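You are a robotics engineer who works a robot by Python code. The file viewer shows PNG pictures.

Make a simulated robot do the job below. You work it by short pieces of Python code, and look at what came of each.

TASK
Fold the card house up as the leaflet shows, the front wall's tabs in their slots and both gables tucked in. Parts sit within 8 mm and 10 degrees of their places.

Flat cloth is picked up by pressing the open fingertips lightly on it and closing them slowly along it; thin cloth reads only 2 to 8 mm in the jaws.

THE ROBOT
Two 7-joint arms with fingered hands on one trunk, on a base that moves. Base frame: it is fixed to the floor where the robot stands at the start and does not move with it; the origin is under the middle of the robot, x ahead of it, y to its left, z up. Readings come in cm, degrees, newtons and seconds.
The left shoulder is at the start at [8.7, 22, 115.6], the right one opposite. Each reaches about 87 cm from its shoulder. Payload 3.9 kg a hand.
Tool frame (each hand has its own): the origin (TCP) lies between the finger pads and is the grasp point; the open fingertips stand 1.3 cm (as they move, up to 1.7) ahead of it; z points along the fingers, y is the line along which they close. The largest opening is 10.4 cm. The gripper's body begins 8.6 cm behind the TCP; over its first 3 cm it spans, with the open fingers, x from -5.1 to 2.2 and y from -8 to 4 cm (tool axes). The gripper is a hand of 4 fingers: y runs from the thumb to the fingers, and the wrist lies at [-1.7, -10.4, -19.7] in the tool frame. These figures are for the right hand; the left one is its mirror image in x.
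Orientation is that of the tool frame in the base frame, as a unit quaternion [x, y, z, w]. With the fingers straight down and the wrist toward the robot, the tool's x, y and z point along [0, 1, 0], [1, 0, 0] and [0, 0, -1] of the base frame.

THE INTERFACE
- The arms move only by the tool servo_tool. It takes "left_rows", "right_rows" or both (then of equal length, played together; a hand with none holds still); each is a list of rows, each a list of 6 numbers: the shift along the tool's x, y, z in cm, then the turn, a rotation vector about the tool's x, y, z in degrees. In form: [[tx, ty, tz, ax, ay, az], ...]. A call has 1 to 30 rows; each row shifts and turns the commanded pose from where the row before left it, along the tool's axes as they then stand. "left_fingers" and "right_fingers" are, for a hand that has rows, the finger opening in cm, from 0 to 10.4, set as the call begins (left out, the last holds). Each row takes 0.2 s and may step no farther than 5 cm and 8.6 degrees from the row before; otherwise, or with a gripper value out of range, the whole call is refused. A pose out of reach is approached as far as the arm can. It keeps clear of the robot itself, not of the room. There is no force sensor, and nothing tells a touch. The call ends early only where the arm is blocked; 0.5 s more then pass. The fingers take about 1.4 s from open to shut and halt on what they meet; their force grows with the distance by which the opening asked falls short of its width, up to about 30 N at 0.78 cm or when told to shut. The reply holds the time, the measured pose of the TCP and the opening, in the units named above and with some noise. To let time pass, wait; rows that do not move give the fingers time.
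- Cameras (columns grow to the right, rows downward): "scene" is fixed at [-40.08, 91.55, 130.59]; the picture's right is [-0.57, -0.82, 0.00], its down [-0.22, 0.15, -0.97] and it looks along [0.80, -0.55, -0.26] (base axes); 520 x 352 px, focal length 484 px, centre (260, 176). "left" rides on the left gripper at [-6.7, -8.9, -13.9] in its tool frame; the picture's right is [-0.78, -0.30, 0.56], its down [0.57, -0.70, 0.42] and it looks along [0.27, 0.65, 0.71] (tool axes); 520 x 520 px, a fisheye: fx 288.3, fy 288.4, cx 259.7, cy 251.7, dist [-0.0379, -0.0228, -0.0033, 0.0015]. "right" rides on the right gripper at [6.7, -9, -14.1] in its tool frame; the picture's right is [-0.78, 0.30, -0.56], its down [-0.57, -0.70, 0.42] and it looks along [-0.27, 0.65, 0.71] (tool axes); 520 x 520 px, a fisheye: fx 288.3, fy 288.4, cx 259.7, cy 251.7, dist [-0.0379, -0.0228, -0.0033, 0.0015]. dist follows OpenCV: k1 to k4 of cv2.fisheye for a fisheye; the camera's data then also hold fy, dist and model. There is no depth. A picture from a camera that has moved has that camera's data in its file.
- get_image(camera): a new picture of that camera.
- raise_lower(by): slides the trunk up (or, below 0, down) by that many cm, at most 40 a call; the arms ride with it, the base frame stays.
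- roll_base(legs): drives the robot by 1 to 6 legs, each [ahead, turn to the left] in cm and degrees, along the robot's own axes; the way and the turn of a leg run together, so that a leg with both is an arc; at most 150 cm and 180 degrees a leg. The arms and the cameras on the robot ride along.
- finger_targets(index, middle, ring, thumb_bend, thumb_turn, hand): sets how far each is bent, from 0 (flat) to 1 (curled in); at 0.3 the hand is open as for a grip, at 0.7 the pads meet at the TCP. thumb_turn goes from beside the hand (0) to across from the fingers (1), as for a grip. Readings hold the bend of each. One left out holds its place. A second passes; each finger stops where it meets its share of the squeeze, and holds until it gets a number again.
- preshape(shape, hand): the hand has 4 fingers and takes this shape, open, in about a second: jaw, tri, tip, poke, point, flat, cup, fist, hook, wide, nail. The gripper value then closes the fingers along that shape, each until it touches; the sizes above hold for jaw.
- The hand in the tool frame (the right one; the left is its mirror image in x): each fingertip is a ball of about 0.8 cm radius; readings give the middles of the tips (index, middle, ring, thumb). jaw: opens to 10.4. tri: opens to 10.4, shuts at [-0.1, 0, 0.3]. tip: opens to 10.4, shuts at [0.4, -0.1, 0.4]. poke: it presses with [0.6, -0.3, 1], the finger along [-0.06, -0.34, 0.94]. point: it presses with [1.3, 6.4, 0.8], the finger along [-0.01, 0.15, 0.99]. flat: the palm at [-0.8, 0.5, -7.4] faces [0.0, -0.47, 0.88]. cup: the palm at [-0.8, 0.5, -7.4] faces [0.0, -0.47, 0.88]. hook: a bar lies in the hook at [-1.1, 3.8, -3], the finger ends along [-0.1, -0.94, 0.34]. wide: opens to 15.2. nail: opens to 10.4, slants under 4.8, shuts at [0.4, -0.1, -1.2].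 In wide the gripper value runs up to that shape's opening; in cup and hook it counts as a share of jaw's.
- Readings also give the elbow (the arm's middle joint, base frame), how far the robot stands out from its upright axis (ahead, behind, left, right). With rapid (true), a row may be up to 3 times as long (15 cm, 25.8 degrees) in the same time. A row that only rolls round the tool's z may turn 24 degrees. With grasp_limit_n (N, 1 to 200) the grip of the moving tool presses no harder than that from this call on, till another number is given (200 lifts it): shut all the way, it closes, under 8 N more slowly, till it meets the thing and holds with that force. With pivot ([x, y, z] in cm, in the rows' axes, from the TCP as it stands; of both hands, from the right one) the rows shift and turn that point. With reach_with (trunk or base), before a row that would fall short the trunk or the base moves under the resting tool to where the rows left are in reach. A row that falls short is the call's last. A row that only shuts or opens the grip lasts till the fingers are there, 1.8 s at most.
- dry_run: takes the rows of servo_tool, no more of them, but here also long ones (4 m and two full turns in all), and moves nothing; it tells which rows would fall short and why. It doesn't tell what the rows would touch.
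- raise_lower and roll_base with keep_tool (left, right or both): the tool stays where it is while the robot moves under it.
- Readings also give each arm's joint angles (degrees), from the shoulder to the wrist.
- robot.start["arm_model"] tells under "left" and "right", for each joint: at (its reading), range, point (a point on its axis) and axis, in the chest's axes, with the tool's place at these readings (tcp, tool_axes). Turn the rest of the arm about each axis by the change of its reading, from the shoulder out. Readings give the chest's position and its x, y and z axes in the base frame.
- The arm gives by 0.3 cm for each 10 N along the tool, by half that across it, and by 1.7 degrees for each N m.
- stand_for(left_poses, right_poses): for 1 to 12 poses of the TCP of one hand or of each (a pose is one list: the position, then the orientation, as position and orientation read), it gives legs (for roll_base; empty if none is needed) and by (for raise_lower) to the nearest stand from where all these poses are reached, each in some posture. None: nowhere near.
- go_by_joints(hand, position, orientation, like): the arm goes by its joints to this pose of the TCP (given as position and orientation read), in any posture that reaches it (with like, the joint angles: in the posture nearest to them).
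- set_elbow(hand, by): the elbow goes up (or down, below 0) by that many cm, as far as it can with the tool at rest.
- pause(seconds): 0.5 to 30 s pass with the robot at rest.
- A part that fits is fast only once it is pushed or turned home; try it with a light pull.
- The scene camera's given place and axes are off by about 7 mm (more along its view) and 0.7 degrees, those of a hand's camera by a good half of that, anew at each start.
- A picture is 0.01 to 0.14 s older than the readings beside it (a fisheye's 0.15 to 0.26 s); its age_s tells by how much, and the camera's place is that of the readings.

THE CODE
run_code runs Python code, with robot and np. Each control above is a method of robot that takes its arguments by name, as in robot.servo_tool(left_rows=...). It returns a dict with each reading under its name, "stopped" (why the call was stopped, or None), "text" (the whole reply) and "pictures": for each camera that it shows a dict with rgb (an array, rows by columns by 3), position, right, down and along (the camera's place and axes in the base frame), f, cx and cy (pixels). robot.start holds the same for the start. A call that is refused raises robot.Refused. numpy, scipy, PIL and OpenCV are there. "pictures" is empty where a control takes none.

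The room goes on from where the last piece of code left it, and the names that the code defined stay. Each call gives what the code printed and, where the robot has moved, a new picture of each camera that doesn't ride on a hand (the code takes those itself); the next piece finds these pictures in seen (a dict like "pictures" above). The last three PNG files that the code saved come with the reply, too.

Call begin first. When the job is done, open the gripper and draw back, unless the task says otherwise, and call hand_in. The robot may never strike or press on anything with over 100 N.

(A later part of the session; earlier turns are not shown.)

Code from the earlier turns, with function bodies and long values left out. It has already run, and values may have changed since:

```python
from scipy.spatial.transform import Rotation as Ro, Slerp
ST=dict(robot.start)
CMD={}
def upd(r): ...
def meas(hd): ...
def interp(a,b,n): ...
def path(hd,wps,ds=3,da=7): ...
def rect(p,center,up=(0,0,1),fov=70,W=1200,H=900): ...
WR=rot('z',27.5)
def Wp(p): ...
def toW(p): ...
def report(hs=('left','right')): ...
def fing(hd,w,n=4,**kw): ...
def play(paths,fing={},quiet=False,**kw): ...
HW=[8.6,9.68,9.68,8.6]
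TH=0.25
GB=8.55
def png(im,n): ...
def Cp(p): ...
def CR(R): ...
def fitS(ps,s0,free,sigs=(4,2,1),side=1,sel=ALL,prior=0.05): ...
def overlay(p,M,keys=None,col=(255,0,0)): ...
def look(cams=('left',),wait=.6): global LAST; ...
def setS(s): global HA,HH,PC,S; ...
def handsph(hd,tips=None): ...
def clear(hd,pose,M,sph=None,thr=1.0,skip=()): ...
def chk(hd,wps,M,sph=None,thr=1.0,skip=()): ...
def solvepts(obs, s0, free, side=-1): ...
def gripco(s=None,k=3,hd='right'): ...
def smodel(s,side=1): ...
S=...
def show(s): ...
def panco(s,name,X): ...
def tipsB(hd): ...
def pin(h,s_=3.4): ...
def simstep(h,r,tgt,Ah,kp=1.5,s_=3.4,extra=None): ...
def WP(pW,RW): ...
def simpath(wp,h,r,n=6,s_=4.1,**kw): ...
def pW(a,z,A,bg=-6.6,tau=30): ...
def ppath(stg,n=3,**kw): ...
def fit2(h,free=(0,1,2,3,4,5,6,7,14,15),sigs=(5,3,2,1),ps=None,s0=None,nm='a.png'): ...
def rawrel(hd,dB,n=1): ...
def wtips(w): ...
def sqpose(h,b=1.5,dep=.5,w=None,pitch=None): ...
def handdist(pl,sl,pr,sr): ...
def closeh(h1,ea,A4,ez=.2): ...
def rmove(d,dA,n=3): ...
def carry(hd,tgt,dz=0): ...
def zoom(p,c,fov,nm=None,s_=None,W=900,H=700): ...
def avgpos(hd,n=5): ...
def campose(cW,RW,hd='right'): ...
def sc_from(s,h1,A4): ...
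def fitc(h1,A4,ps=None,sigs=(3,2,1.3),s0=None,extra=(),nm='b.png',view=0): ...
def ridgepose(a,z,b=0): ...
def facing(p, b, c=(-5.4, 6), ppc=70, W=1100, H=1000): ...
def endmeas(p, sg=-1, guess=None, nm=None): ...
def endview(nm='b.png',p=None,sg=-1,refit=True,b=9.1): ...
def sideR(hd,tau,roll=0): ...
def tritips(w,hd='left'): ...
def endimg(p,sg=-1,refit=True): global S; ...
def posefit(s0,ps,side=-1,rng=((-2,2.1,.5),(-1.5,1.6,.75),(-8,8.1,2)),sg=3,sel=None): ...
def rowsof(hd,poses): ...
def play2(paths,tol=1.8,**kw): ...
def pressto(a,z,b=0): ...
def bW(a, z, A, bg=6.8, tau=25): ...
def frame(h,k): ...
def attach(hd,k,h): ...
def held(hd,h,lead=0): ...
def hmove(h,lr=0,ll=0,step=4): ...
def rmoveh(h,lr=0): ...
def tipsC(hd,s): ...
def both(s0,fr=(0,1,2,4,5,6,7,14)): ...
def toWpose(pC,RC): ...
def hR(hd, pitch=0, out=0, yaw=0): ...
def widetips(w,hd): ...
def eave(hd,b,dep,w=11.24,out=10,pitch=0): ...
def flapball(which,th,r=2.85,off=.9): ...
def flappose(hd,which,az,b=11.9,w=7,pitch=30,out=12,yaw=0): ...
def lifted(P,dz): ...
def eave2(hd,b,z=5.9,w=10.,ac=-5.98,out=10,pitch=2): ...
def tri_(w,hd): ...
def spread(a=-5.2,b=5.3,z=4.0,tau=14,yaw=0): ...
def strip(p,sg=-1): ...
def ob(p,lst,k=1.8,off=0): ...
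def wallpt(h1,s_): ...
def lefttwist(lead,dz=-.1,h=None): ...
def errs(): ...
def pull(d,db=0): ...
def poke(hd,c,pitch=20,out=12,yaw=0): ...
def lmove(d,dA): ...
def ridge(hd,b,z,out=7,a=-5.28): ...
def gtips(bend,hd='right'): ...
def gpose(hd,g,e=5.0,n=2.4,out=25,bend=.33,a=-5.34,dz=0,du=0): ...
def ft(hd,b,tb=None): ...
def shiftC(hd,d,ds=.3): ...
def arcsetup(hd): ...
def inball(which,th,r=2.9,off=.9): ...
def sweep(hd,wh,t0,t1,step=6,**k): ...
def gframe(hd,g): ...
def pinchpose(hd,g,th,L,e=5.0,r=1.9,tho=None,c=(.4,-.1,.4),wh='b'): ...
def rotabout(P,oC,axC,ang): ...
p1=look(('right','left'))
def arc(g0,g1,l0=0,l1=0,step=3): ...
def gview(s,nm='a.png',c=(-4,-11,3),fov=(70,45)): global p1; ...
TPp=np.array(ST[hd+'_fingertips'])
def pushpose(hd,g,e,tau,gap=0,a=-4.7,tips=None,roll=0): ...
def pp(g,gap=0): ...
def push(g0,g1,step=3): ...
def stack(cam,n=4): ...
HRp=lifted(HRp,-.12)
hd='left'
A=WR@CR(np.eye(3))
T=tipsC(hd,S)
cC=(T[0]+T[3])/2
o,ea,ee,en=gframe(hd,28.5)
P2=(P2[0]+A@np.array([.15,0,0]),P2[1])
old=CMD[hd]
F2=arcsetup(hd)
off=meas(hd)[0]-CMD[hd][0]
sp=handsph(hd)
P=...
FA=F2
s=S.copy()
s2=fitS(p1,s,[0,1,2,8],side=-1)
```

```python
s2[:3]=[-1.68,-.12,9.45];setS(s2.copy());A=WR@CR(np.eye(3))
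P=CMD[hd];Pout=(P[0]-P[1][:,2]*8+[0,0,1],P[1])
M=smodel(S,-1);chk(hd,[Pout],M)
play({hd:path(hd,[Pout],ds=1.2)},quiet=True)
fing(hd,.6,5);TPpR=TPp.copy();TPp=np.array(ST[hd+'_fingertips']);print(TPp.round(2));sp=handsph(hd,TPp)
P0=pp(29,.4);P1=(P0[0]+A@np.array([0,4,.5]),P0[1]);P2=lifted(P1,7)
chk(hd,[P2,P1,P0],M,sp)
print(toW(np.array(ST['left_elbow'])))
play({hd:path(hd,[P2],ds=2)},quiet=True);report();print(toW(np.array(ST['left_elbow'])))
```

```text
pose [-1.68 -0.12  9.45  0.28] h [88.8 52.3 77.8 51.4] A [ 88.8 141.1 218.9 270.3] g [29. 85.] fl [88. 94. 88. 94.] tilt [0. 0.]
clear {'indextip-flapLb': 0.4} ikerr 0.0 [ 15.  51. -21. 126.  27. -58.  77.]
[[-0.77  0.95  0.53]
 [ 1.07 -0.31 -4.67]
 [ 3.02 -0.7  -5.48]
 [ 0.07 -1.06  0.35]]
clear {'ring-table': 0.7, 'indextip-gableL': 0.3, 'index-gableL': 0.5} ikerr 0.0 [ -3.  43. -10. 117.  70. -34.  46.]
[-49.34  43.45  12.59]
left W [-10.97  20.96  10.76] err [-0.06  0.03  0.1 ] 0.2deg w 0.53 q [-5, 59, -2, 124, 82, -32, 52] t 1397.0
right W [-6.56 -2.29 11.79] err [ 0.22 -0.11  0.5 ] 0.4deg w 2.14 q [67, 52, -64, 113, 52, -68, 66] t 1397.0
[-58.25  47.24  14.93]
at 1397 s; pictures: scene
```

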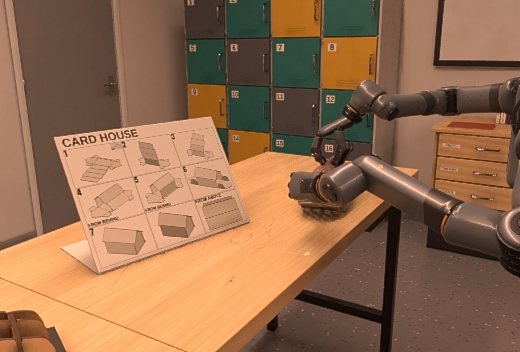

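```python
play({hd:path(hd,[P1],ds=1.5)},quiet=True);report(('left',))
play({hd:path(hd,[P0],ds=1)},quiet=True)
gview(S,c=(-5,-12,5),fov=(70,45),nm='b.png')
push(27,60);report()
push(60,76,2.5)
s=S.copy();s[8]=76
gview(s,c=(-5,-9,7),fov=(60,35))
```

```text
left W [-11.1   20.89   3.78] err [-0.18 -0.04  0.12] 0.3deg w 0.53 q [-6, 54, -8, 117, 85, -29, 40] t 1398.4
left W [-10.46  17.08   3.15] err [-0.2   0.09 -0.01] 0.3deg w 0.53 q [-3, 51, -14, 118, 71, -27, 50] t 1400.5
right W [-6.56 -2.29 11.79] err [ 0.22 -0.11  0.5 ] 0.5deg w 2.14 q [67, 52, -64, 113, 52, -68, 66] t 1400.5
[[-4.81 17.76  3.77]
 [-6.89 18.12  2.94]] [[-0.83  1.02  0.33]
 [ 0.07 -1.06  0.35]]
left W [-9.7  13.16  6.43] err [-0.11  0.16  0.06] 0.3deg w 0.52 q [0, 45, -16, 120, 62, -29, 59] t 1403.1
right W [-6.56 -2.29 11.79] err [ 0.22 -0.11  0.5 ] 0.4deg w 2.14 q [67, 52, -64, 113, 52, -68, 66] t 1403.1
left W [-9.37 10.95  6.99] err [-0.14  0.14  0.08] 0.3deg w 0.45 q [1, 41, -17, 120, 58, -28, 61] t 1405.4
right W [-6.56 -2.3  11.79] err [ 0.22 -0.12  0.5 ] 0.4deg w 2.14 q [67, 52, -64, 113, 52, -68, 66] t 1405.4
[[-4.75 11.63  7.69]
 [-6.83 11.87  6.81]] [[-0.83  1.02  0.33]
 [ 0.07 -1.06  0.35]]
at 1405 s; pictures: scene, b.png, a.png
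```

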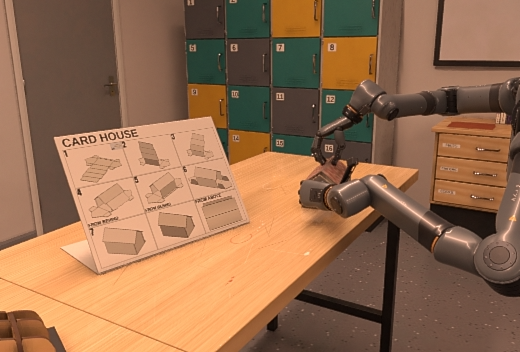

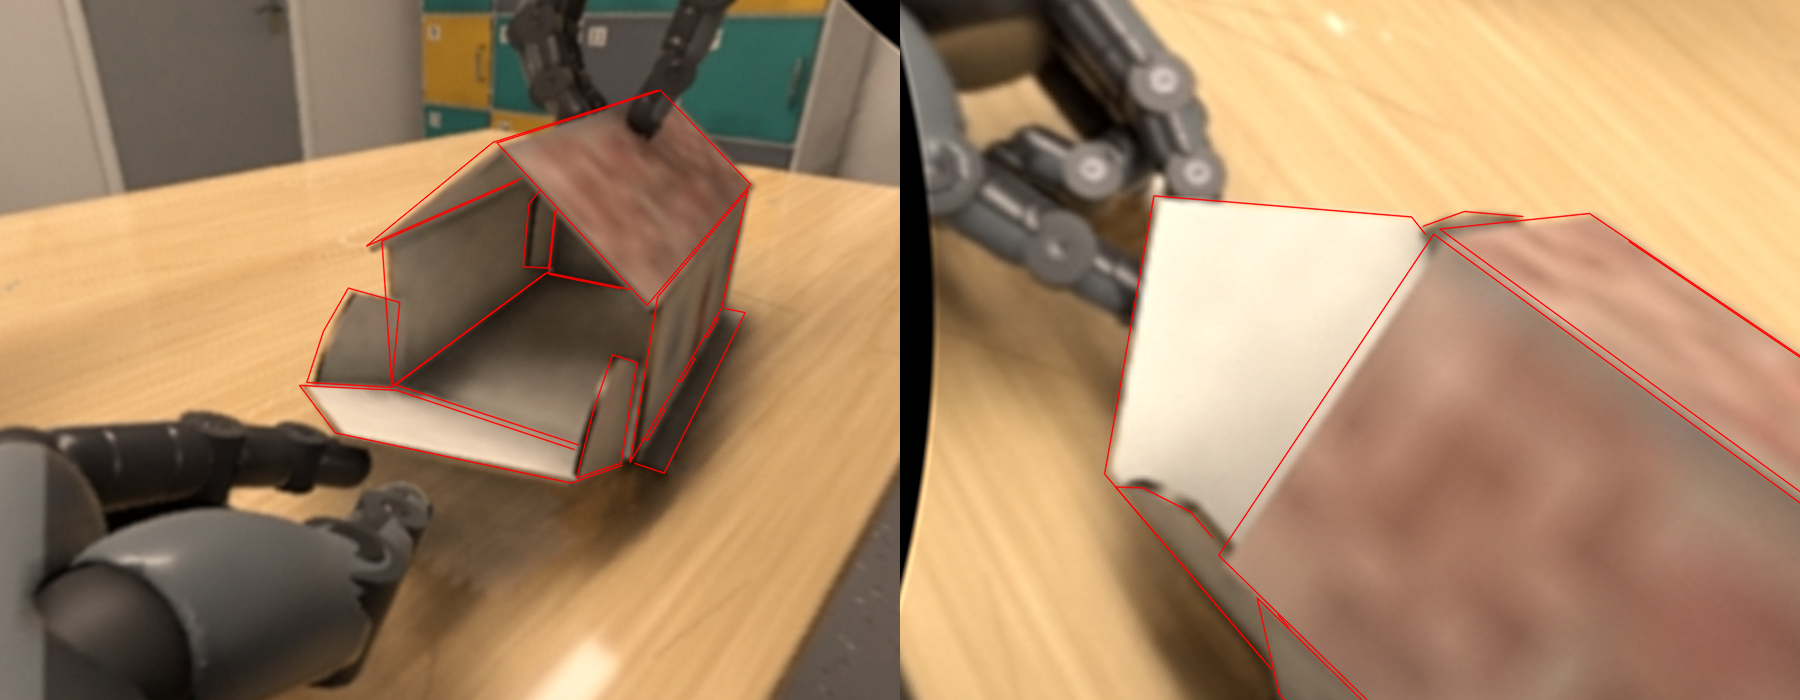

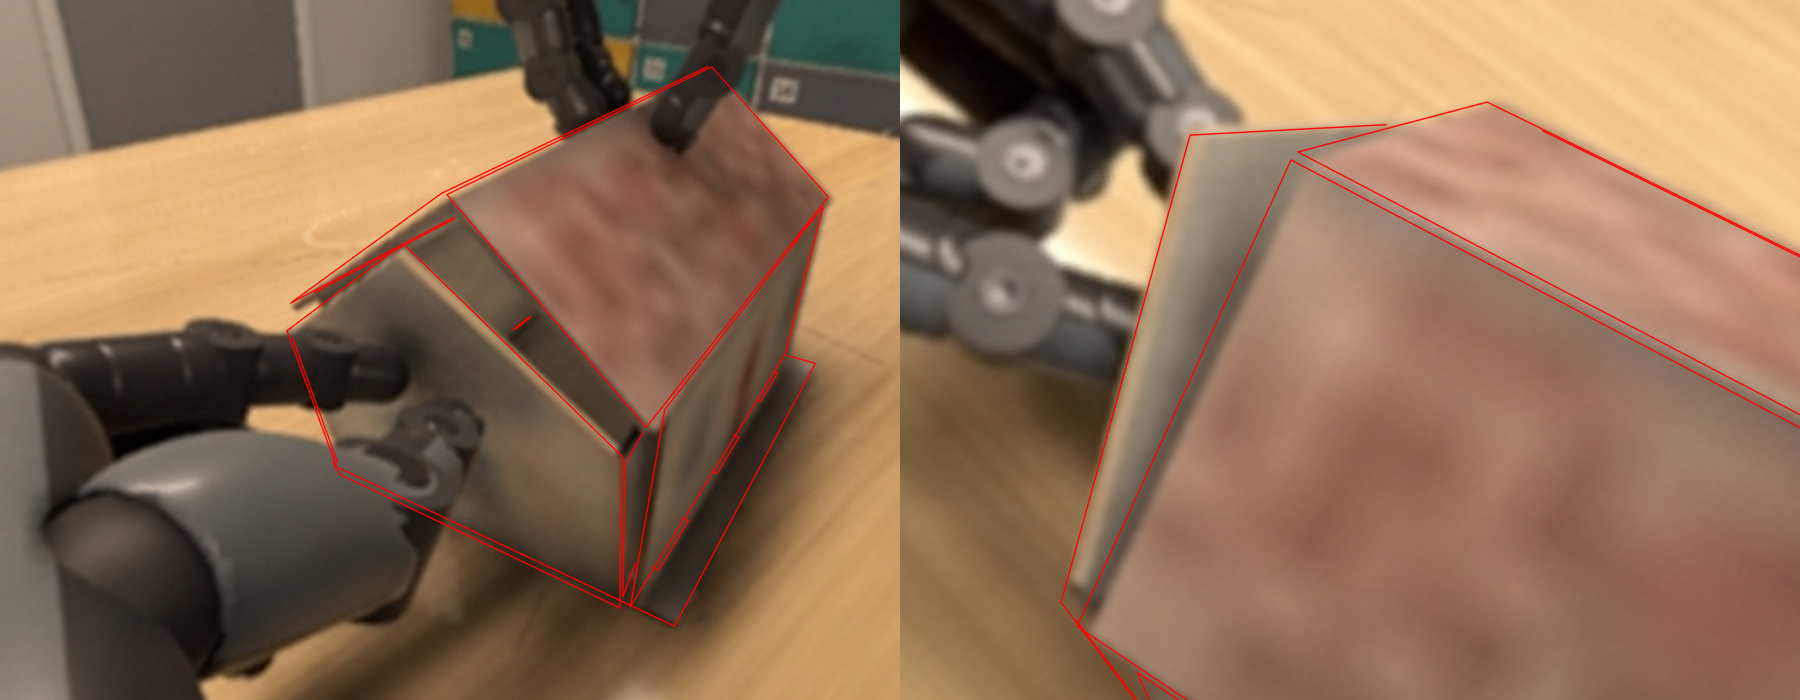

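```python
ims=[];g0=76
for g in (80,82,84,86,88):
    push(g0,g,1);g0=g
    p1=look(('left','right'),.5);e=errs();p,R=meas('left')
    print(g,e['left'],e['right'],'rot %.2f'%np.degrees(Ro.from_matrix(CMD['left'][1].T@R).magnitude()),np.round(ST['left_fingertips'][0],2),tipsC('left',S)[0].round(2))
    s=S.copy();s[8]=g;ims.append(zoom(p1[0],[-7.5,9.3,7],30,s_=None,W=390,H=700))
png(np.hstack(ims),'a.png')
s2=fitS(p1,s,[0,1,2,8],side=-1);show(s2)
png(np.hstack([zoom(p1[0],[-5,9,7],55,s_=s2),zoom(p1[1],[-5,9,7],35,s_=s2)]),'b.png')
```

```text
80 [-0.1   0.33  0.13] [ 0.22 -0.13  0.5 ] rot 0.37 [-0.83  1.02  0.33] [-4.68 11.26  7.79]
82 [-0.19  0.25  0.23] [ 0.22 -0.13  0.5 ] rot 0.34 [-0.83  1.02  0.33] [-4.77 10.94  7.88]
84 [-0.11  0.21  0.19] [ 0.22 -0.14  0.5 ] rot 0.22 [-0.83  1.02  0.33] [-4.71 10.62  7.84]
86 [-0.08  0.21  0.16] [ 0.22 -0.14  0.5 ] rot 0.36 [-0.83  1.02  0.33] [-4.67 10.35  7.79]
88 [-0.13  0.25  0.13] [ 0.23 -0.15  0.5 ] rot 0.31 [-0.83  1.02  0.33] [-4.72 10.15  7.74]
pose [-1.52 -0.38  8.5   0.28] h [88.8 52.3 77.8 51.4] A [ 88.8 141.1 218.9 270.3] g [84. 85.] fl [88. 94. 88. 94.] tilt [0. 0.]
at 1412 s; pictures: scene, a.png, b.png
```

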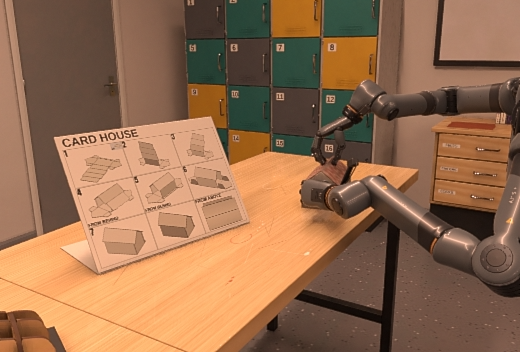

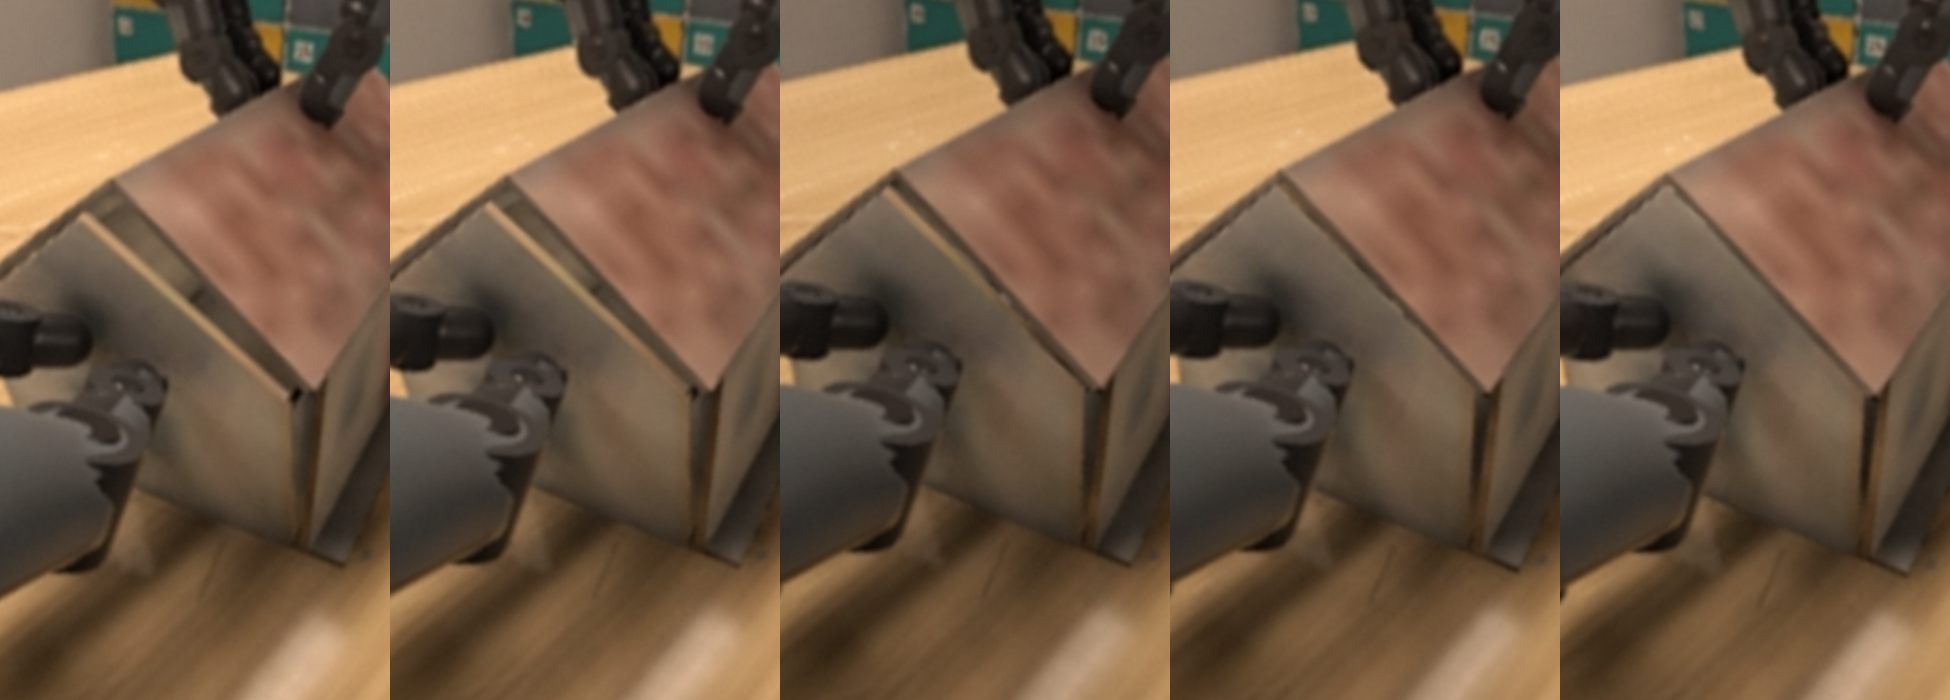

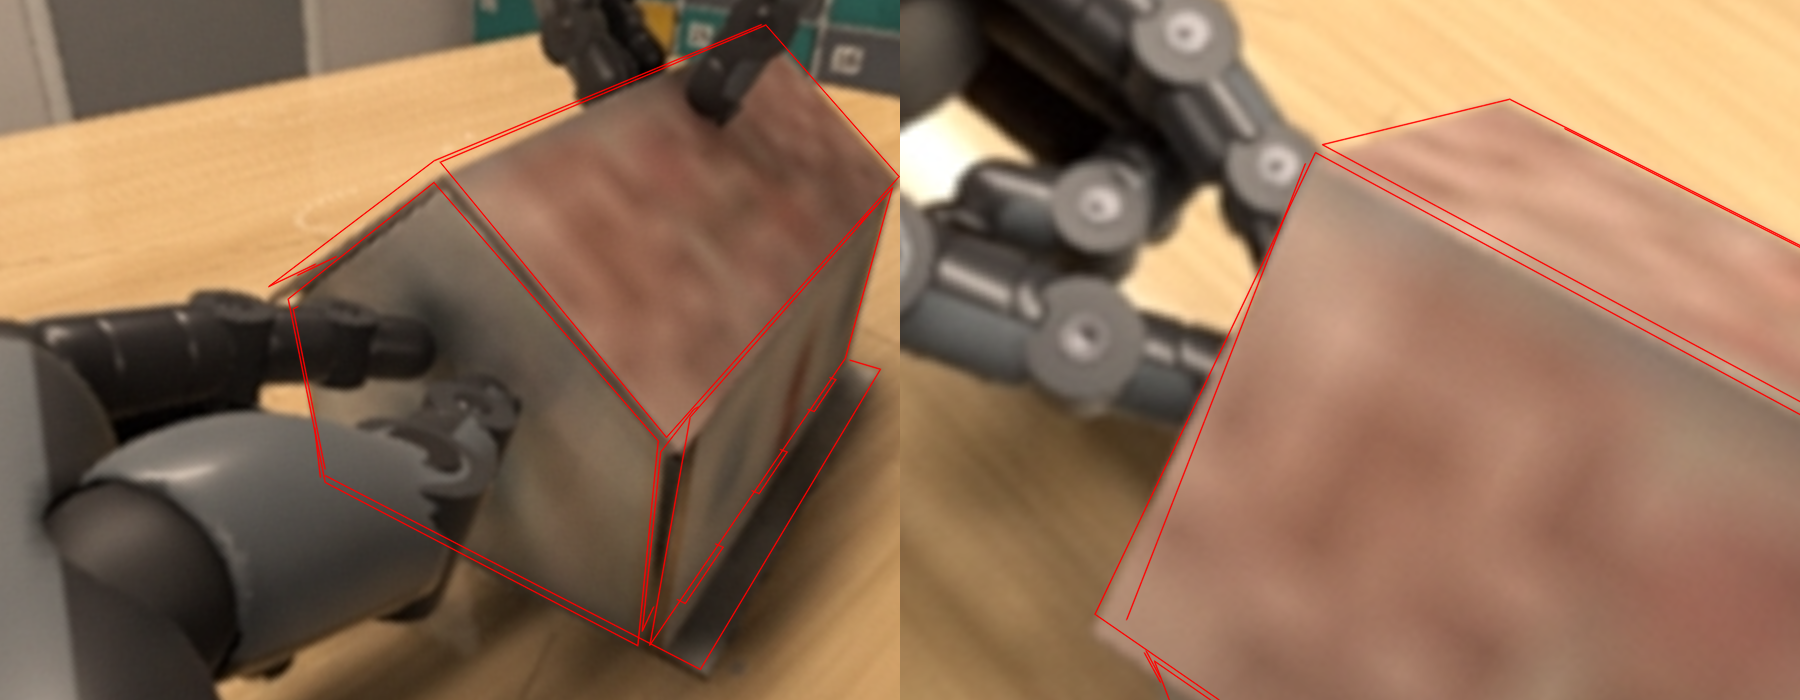

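```python
ims=[]
for g in (89.5,91,92.5):
    push(g0,g,.75);g0=g
    p1=look(('left','right'),.5);e=errs();p,R=meas('left')
    print(g,e['left'],e['right'],'rot %.2f'%np.degrees(Ro.from_matrix(CMD['left'][1].T@R).magnitude()),np.round(ST['left_fingertips'][0],2),tipsC('left',S)[0].round(2))
    ims.append(zoom(p1[0],[-8,9,6],33,s_=None,W=600,H=1000))
png(np.hstack(ims),'a.png')
s=S.copy();s[8]=89
s2=fitS(p1,s,[0,1,2,8],side=-1);show(s2)
png(np.hstack([zoom(p1[0],[-5,9,7],55,s_=s2),zoom(p1[1],[-5,9,7],35,s_=s2)]),'b.png')
```

```text
89.5 [-0.14  0.36  0.21] [ 0.23 -0.16  0.5 ] rot 0.32 [-0.72  1.2   0.34] [-4.53 10.08  7.68]
91 [-0.11  0.36  0.08] [ 0.14 -0.18  0.35] rot 0.29 [-0.86  0.92  0.39] [-4.78  9.8   7.69]
92.5 [-0.09  0.44  0.17] [ 0.15 -0.23  0.35] rot 0.23 [-0.86  0.92  0.39] [-4.74  9.68  7.8 ]
pose [-1.64 -0.74  8.64  0.28] h [88.8 52.3 77.8 51.4] A [ 88.8 141.1 218.9 270.3] g [96. 85.] fl [88. 94. 88. 94.] tilt [0. 0.]
at 1415 s; pictures: scene, a.png, b.png
```

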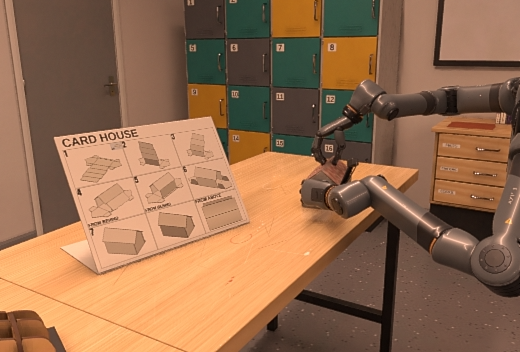

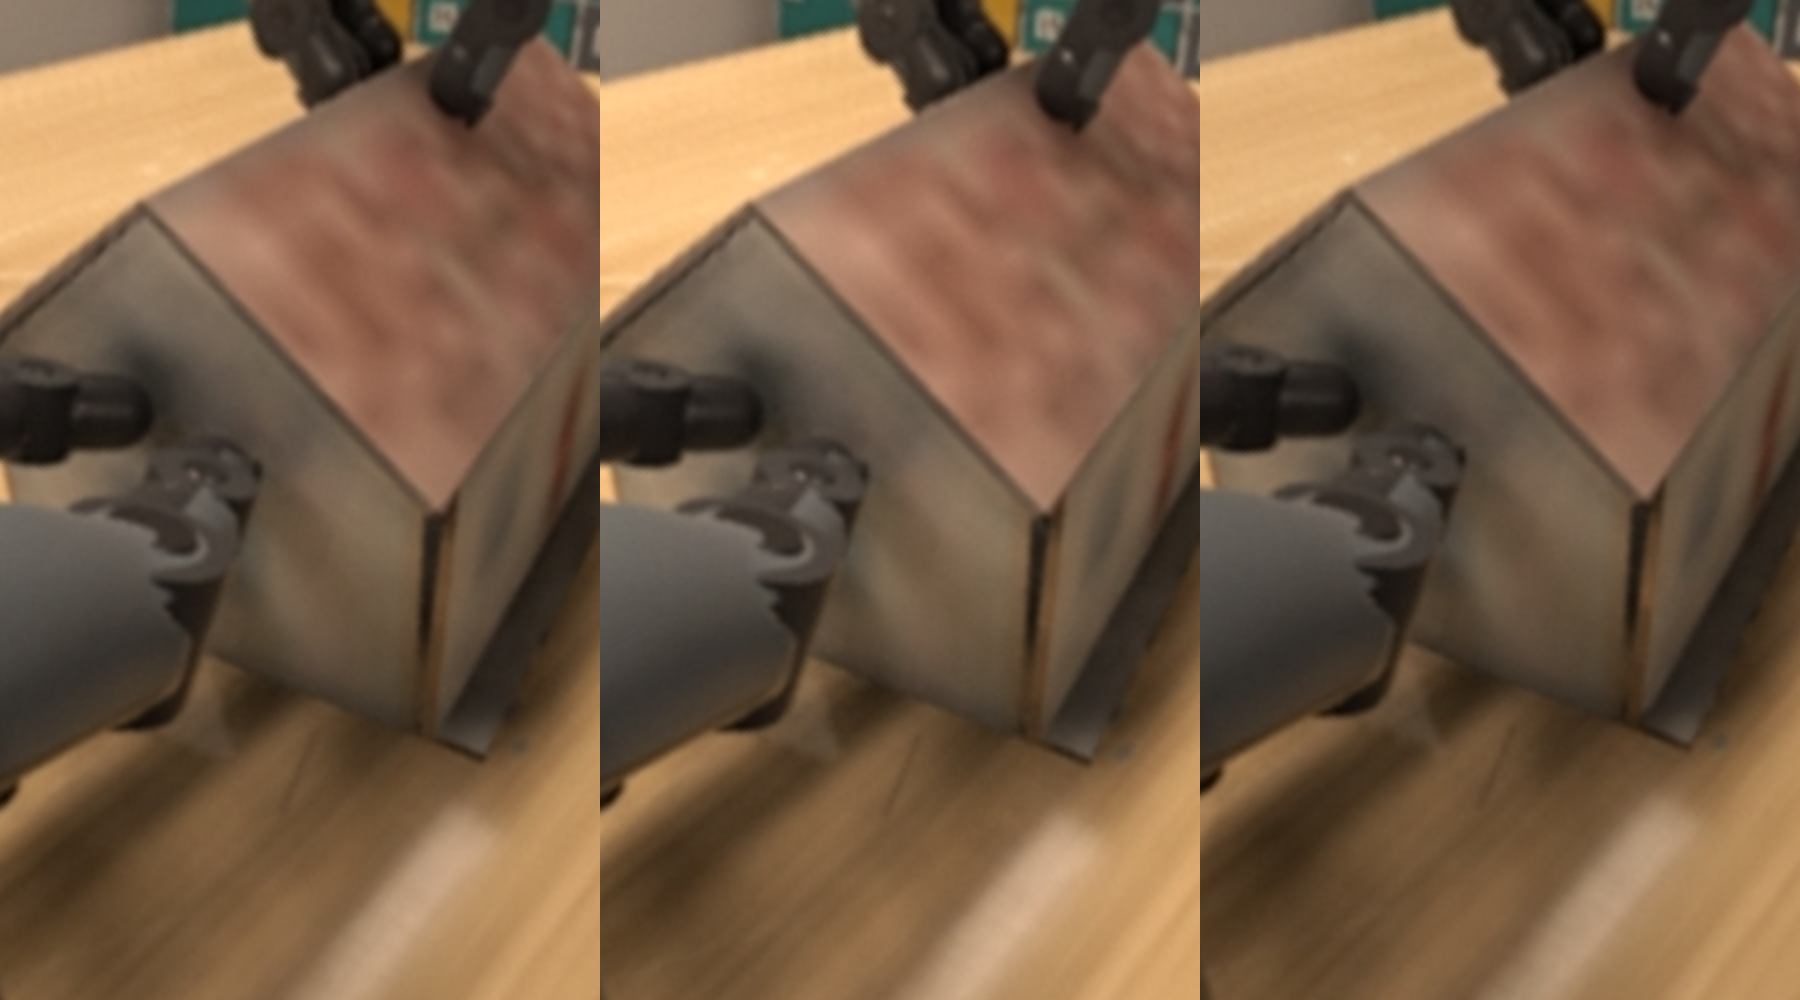

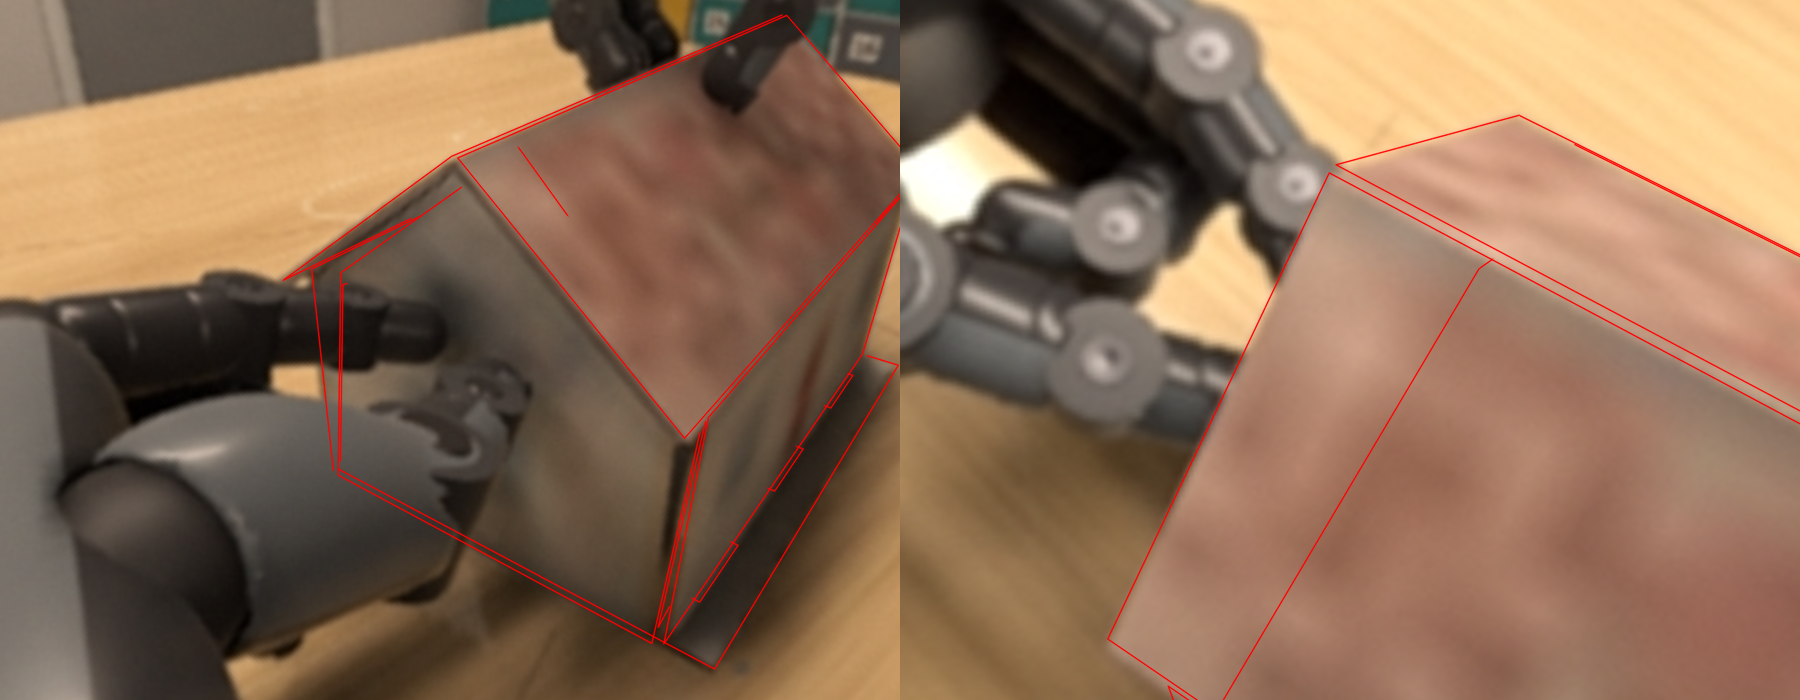

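```python
s2[8]=85.5;setS(s2.copy());A=WR@CR(np.eye(3));M=smodel(S,-1)
shiftC('left',[0,1,0],ds=.3);shiftC('left',[0,3,0],ds=1)
play({'right':path('right',[lifted(HRp,1)],ds=.2)},quiet=True)
play({'right':path('right',[lifted(HRp,5)],ds=1)},quiet=True)
Pr=pushpose('right',85,7.3,15,gap=4,a=-4.7,tips=TPpR)
w1=(lifted(Pr,10)[0],Pr[1]);spR=handsph('right',TPpR)
chk('right',[w1,Pr],M)
upd(robot.preshape(shape='tip',hand='right'));fing('right',.6,5,grasp_limit_n=30);TPpR=np.array(ST['right_fingertips']);print(TPpR.round(2))
play({'right':path('right',[w1,Pr],ds=2)},quiet=True)
p1=look(('left','right'));report()
s2=fitS(p1,S,[0,1,2,8,9],side=-1);show(s2)
png(np.hstack([zoom(p1[0],[-5,7,6],55,s_=s2),zoom(p1[1],[-5,-7,6],55,s_=s2)]),'b.png')
png(np.hstack([zoom(p1[0],[-7,9,6],36,W=900,H=1000),zoom(p1[1],[-7,-9,6],36,W=900,H=1000)]),'a.png')
```

```text
pose [-1.64 -0.74  8.64  0.28] h [88.8 52.3 77.8 51.4] A [ 88.8 141.1 218.9 270.3] g [86. 85.] fl [88. 94. 88. 94.] tilt [0. 0.]
clear {} ikerr 0.0 [ 22.  48. -17.  89. 118. -48.  13.]
[[ 0.78  0.85  0.38]
 [-1.13 -0.46 -4.58]
 [-2.93 -0.68 -5.43]
 [-0.03 -1.13  0.17]]
left W [-9.56 12.56  7.  ] err [-0.09 -0.04  0.1 ] 0.4deg w 0.61 q [0, 45, -16, 120, 68, -25, 56] t 1427.7
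right W [ -5.11 -16.25   6.09] err [ 0.04 -0.14 -0.29] 0.1deg w 0.66 q [24, 52, -22, 89, 124, -45, 10] t 1427.7
pose [-1.09 -0.33  8.93  0.28] h [88.8 52.3 77.8 51.4] A [ 88.8 141.1 218.9 270.3] g [87. 83.] fl [88. 94. 88. 94.] tilt [0. 0.]
at 1428 s; pictures: scene, b.png, a.png
```

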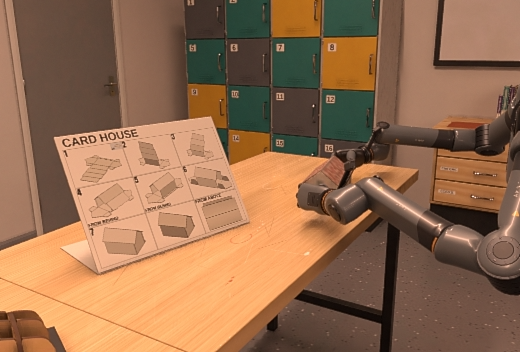

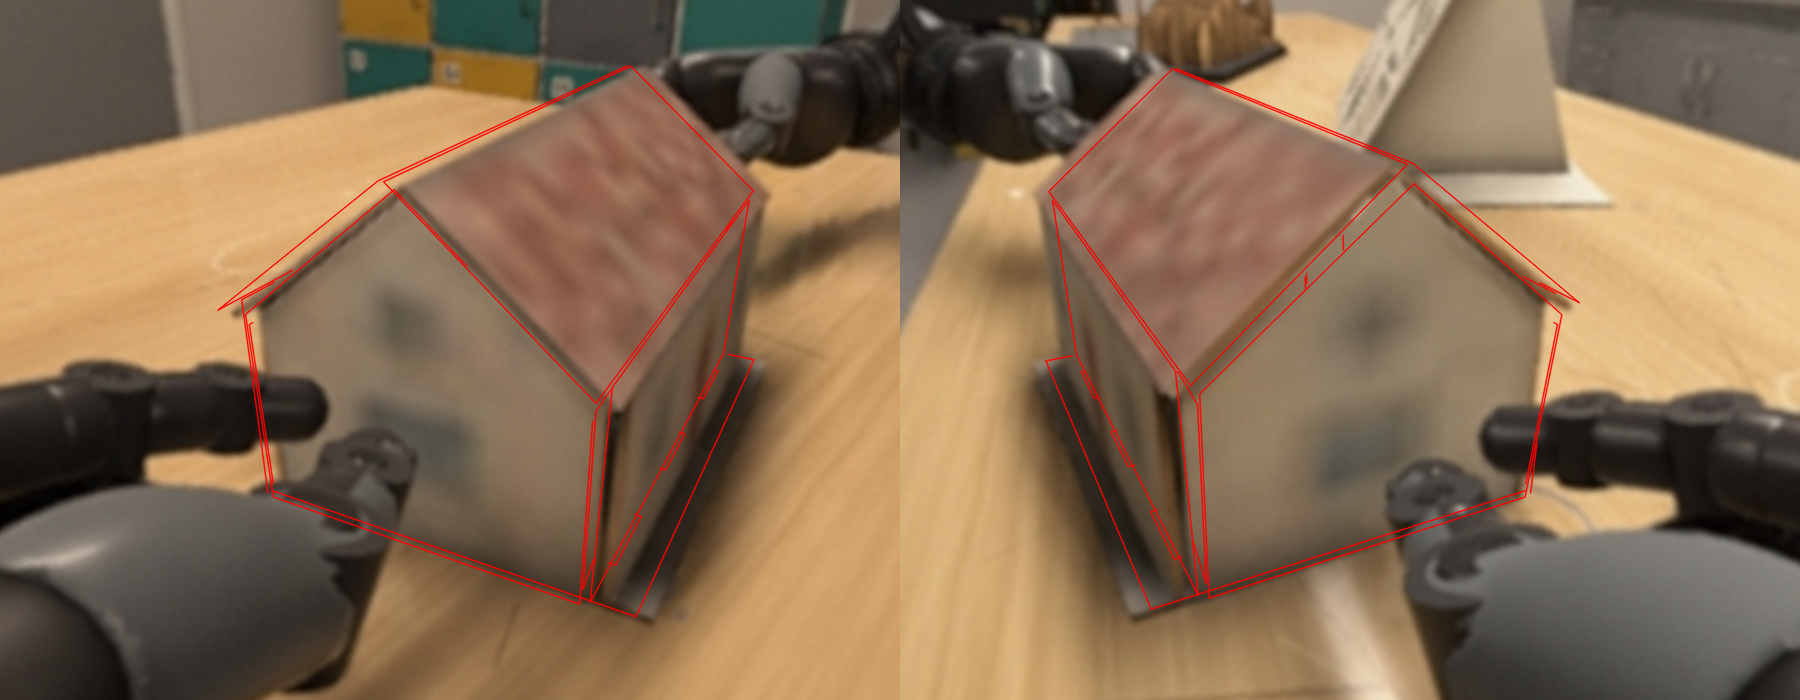

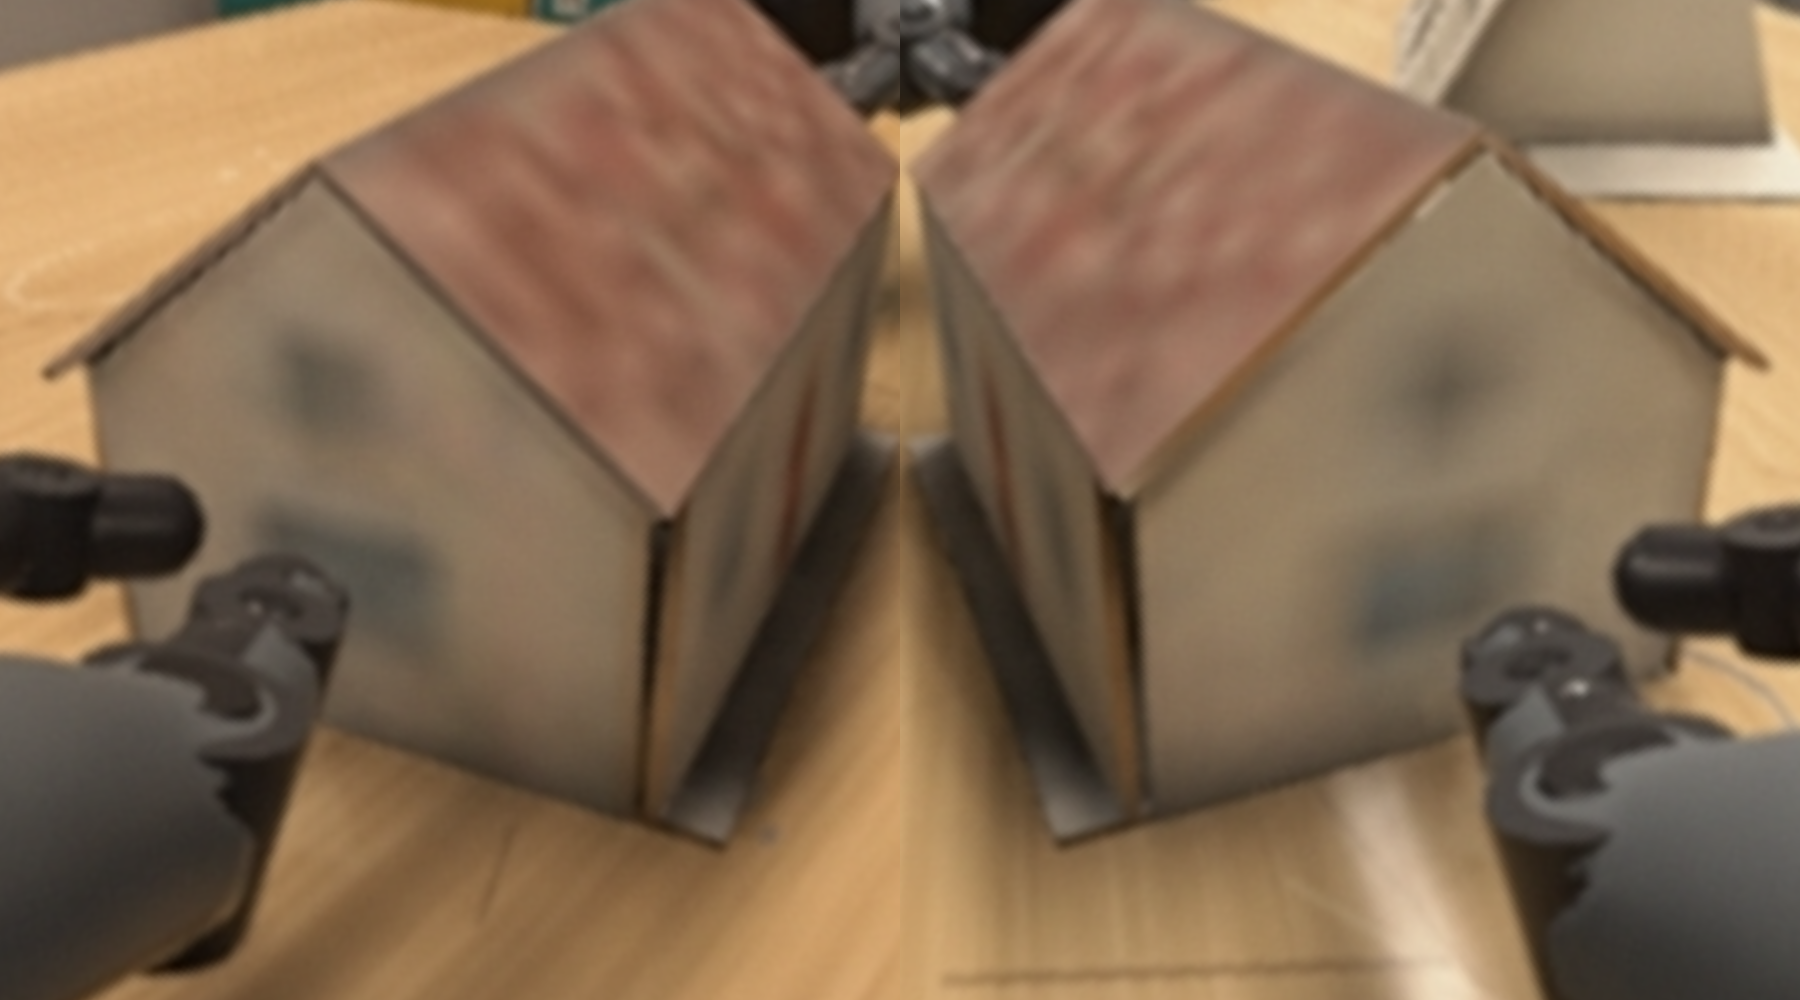

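```python
rl=rect(p1[0],Wp(Cp([-7,9,6])),fov=36,W=900,H=1000);rr=rect(p1[1],Wp(Cp([-7,-9,6])),fov=36,W=900,H=1000)
obs=[(rl,'roof2',0,320,160),(rl,'roof1',0,45,370),(rl,'roof2',1,668,515),(rl,'floor',3,723,841),(rl,'gableL',4,641,815),(rl,'gableL',3,650,519),
     (rr,'roof2',3,578,131),(rr,'roof1',3,868,358),(rr,'roof2',2,220,495),(rr,'floor',2,160,838),(rr,'gableR',4,248,815),(rr,'gableR',3,238,503)]
s2=solvepts(obs,S,[0,1,2,8,9]);show(s2)
png(np.hstack([overlay(rl,smodel(s2,-1)),overlay(rr,smodel(s2,-1))]),'a.png')
print(HW,TH,GB)
```

```text
rms 4.19
pose [-1.56 -0.5   8.94  0.28] h [88.8 52.3 77.8 51.4] A [ 88.8 141.1 218.9 270.3] g [84. 83.] fl [88. 94. 88. 94.] tilt [0. 0.]
[8.6, 9.68, 9.68, 8.6] 0.25 8.55
at 1428 s; pictures: a.png
```

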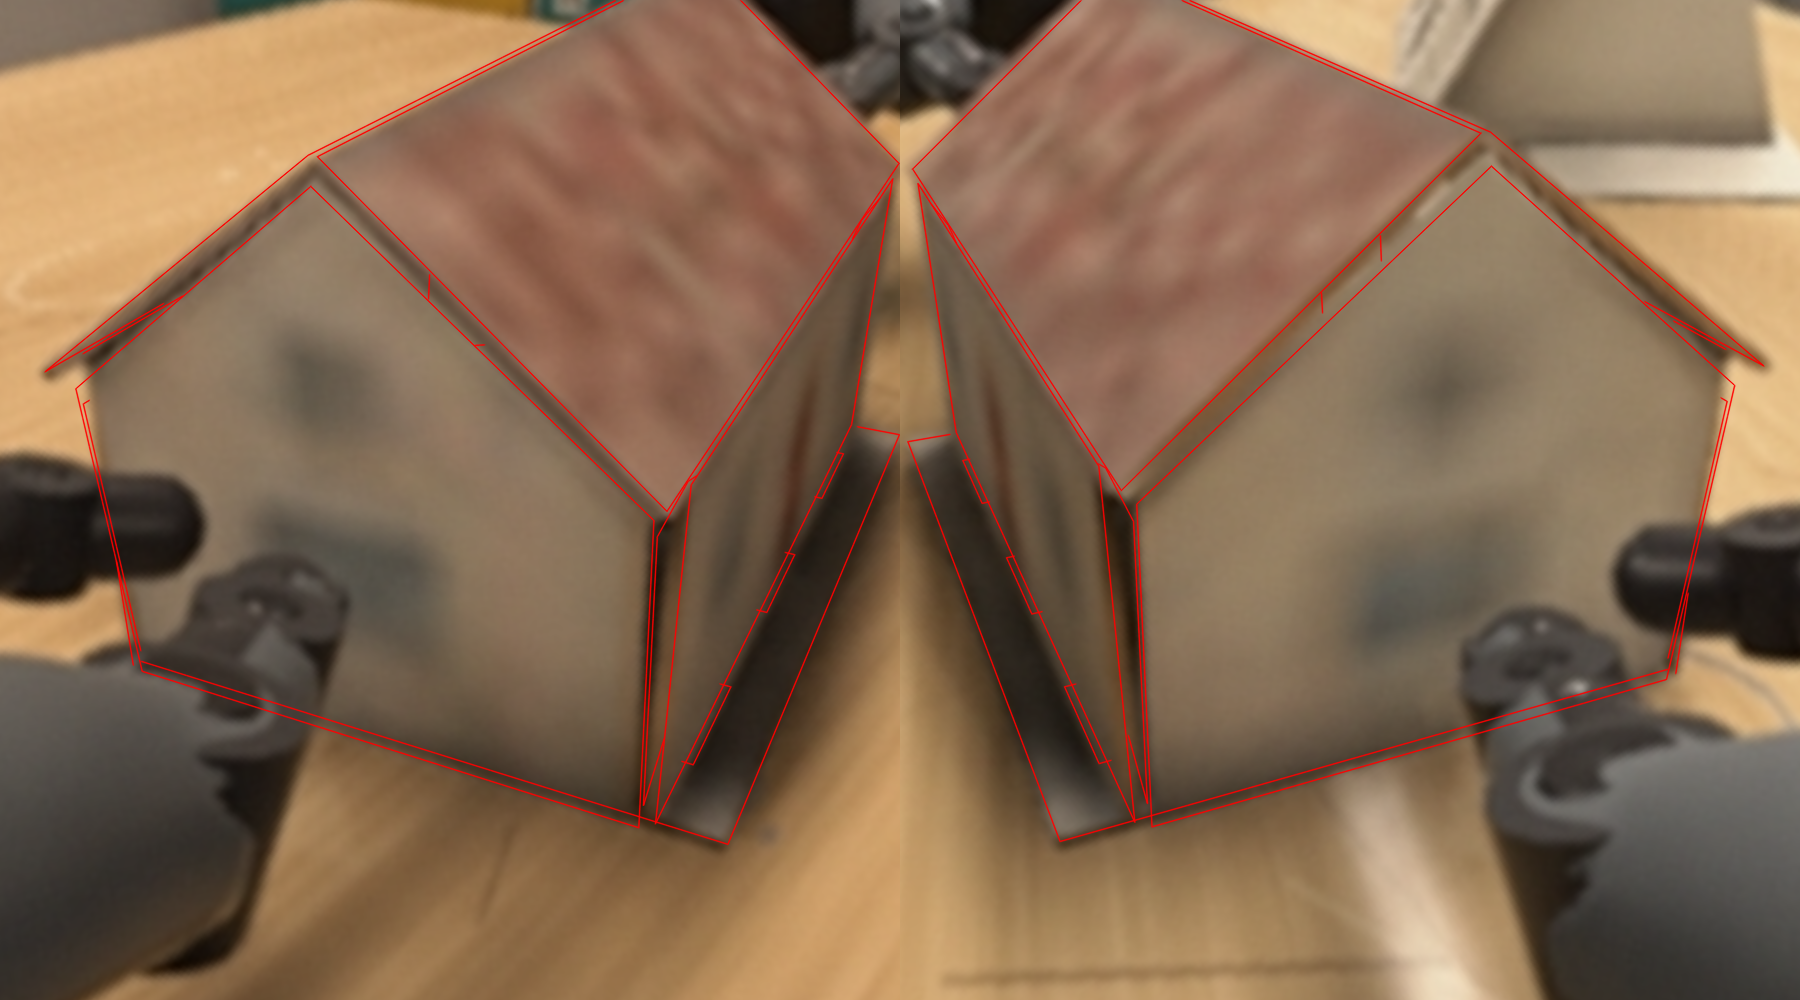

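```python
s2[8:10]=[85,84.5];setS(s2.copy());A=WR@CR(np.eye(3))
TPpL=np.array(ST['left_fingertips'])
def sqz(d,e=7.3): # d: inward travel of each fingertip past touch at g=85
    out={}
    for h_,T,sg,cor in (('left',TPpL,1,[.1,-.1,-.1]),('right',TPpR,-1,[-.1,.1,.2])):
        P=pushpose(h_,85,e,15,0,a=-5.2,tips=T);out[h_]=(P[0]+A@(np.array([0,-sg*d,0])+cor),P[1])
    return out
def goboth(Q,n):
    play({h_:interp(CMD[h_],Q[h_],n) for h_ in Q},quiet=True)
def sqstat(d):
    global p1
    p1=look(('left','right'),.5);e=errs();L=tipsC('left',S)[0];R=tipsC('right',S)[0]
    rots=[np.degrees(Ro.from_matrix(CMD[h_][1].T@meas(h_)[1]).magnitude()) for h_ in ('left','right')]
    print(d,'errL',e['left'],'errR',e['right'],'rot',np.round(rots,1),'tips',L.round(2),R.round(2),'span %.2f'%(L[1]-R[1]))
    return np.vstack([zoom(p1[0],[-9,9,6.5],22,W=380,H=640),zoom(p1[1],[-9,-9,6.5],22,W=380,H=640)])
goboth(sqz(-.8),6);goboth(sqz(-.3),3)
ims=[sqstat(-.3)]
for d in (0,.2,.4,.6):
    goboth(sqz(d),3);ims.append(sqstat(d))
png(np.hstack(ims),'a.png')
```

```text
pose [-1.56 -0.5   8.94  0.28] h [88.8 52.3 77.8 51.4] A [ 88.8 141.1 218.9 270.3] g [85. 84.] fl [88. 94. 88. 94.] tilt [0. 0.]
-0.3 errL [-0.21  0.    0.05] errR [ 0.02 -0.21 -0.19] rot [0.2 0.4] tips [-5.3  10.3   7.31] [ -5.31 -10.49   7.37] span 20.79
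0 errL [-0.08  0.22  0.06] errR [ 0.14 -0.24 -0.18] rot [0.2 0.5] tips [-5.09 10.11  7.3 ] [ -5.19 -10.24   7.39] span 20.35
0.2 errL [-0.03  0.22  0.1 ] errR [ 0.34 -0.43 -0.26] rot [0.4 0.3] tips [-5.04  9.9   7.34] [ -4.86 -10.27   7.33] span 20.17
0.4 errL [-0.13  0.47 -0.06] errR [ 0.27 -0.63 -0.15] rot [0.3 0.4] tips [-5.1   9.97  7.18] [ -5.01 -10.22   7.36] span 20.19
0.6 errL [ 0.    0.53 -0.  ] errR [ 0.35 -0.67 -0.11] rot [0.5 0.5] tips [-4.89  9.72  7.17] [-4.95 -9.94  7.38] span 19.66
at 1437 s; pictures: scene, a.png
```

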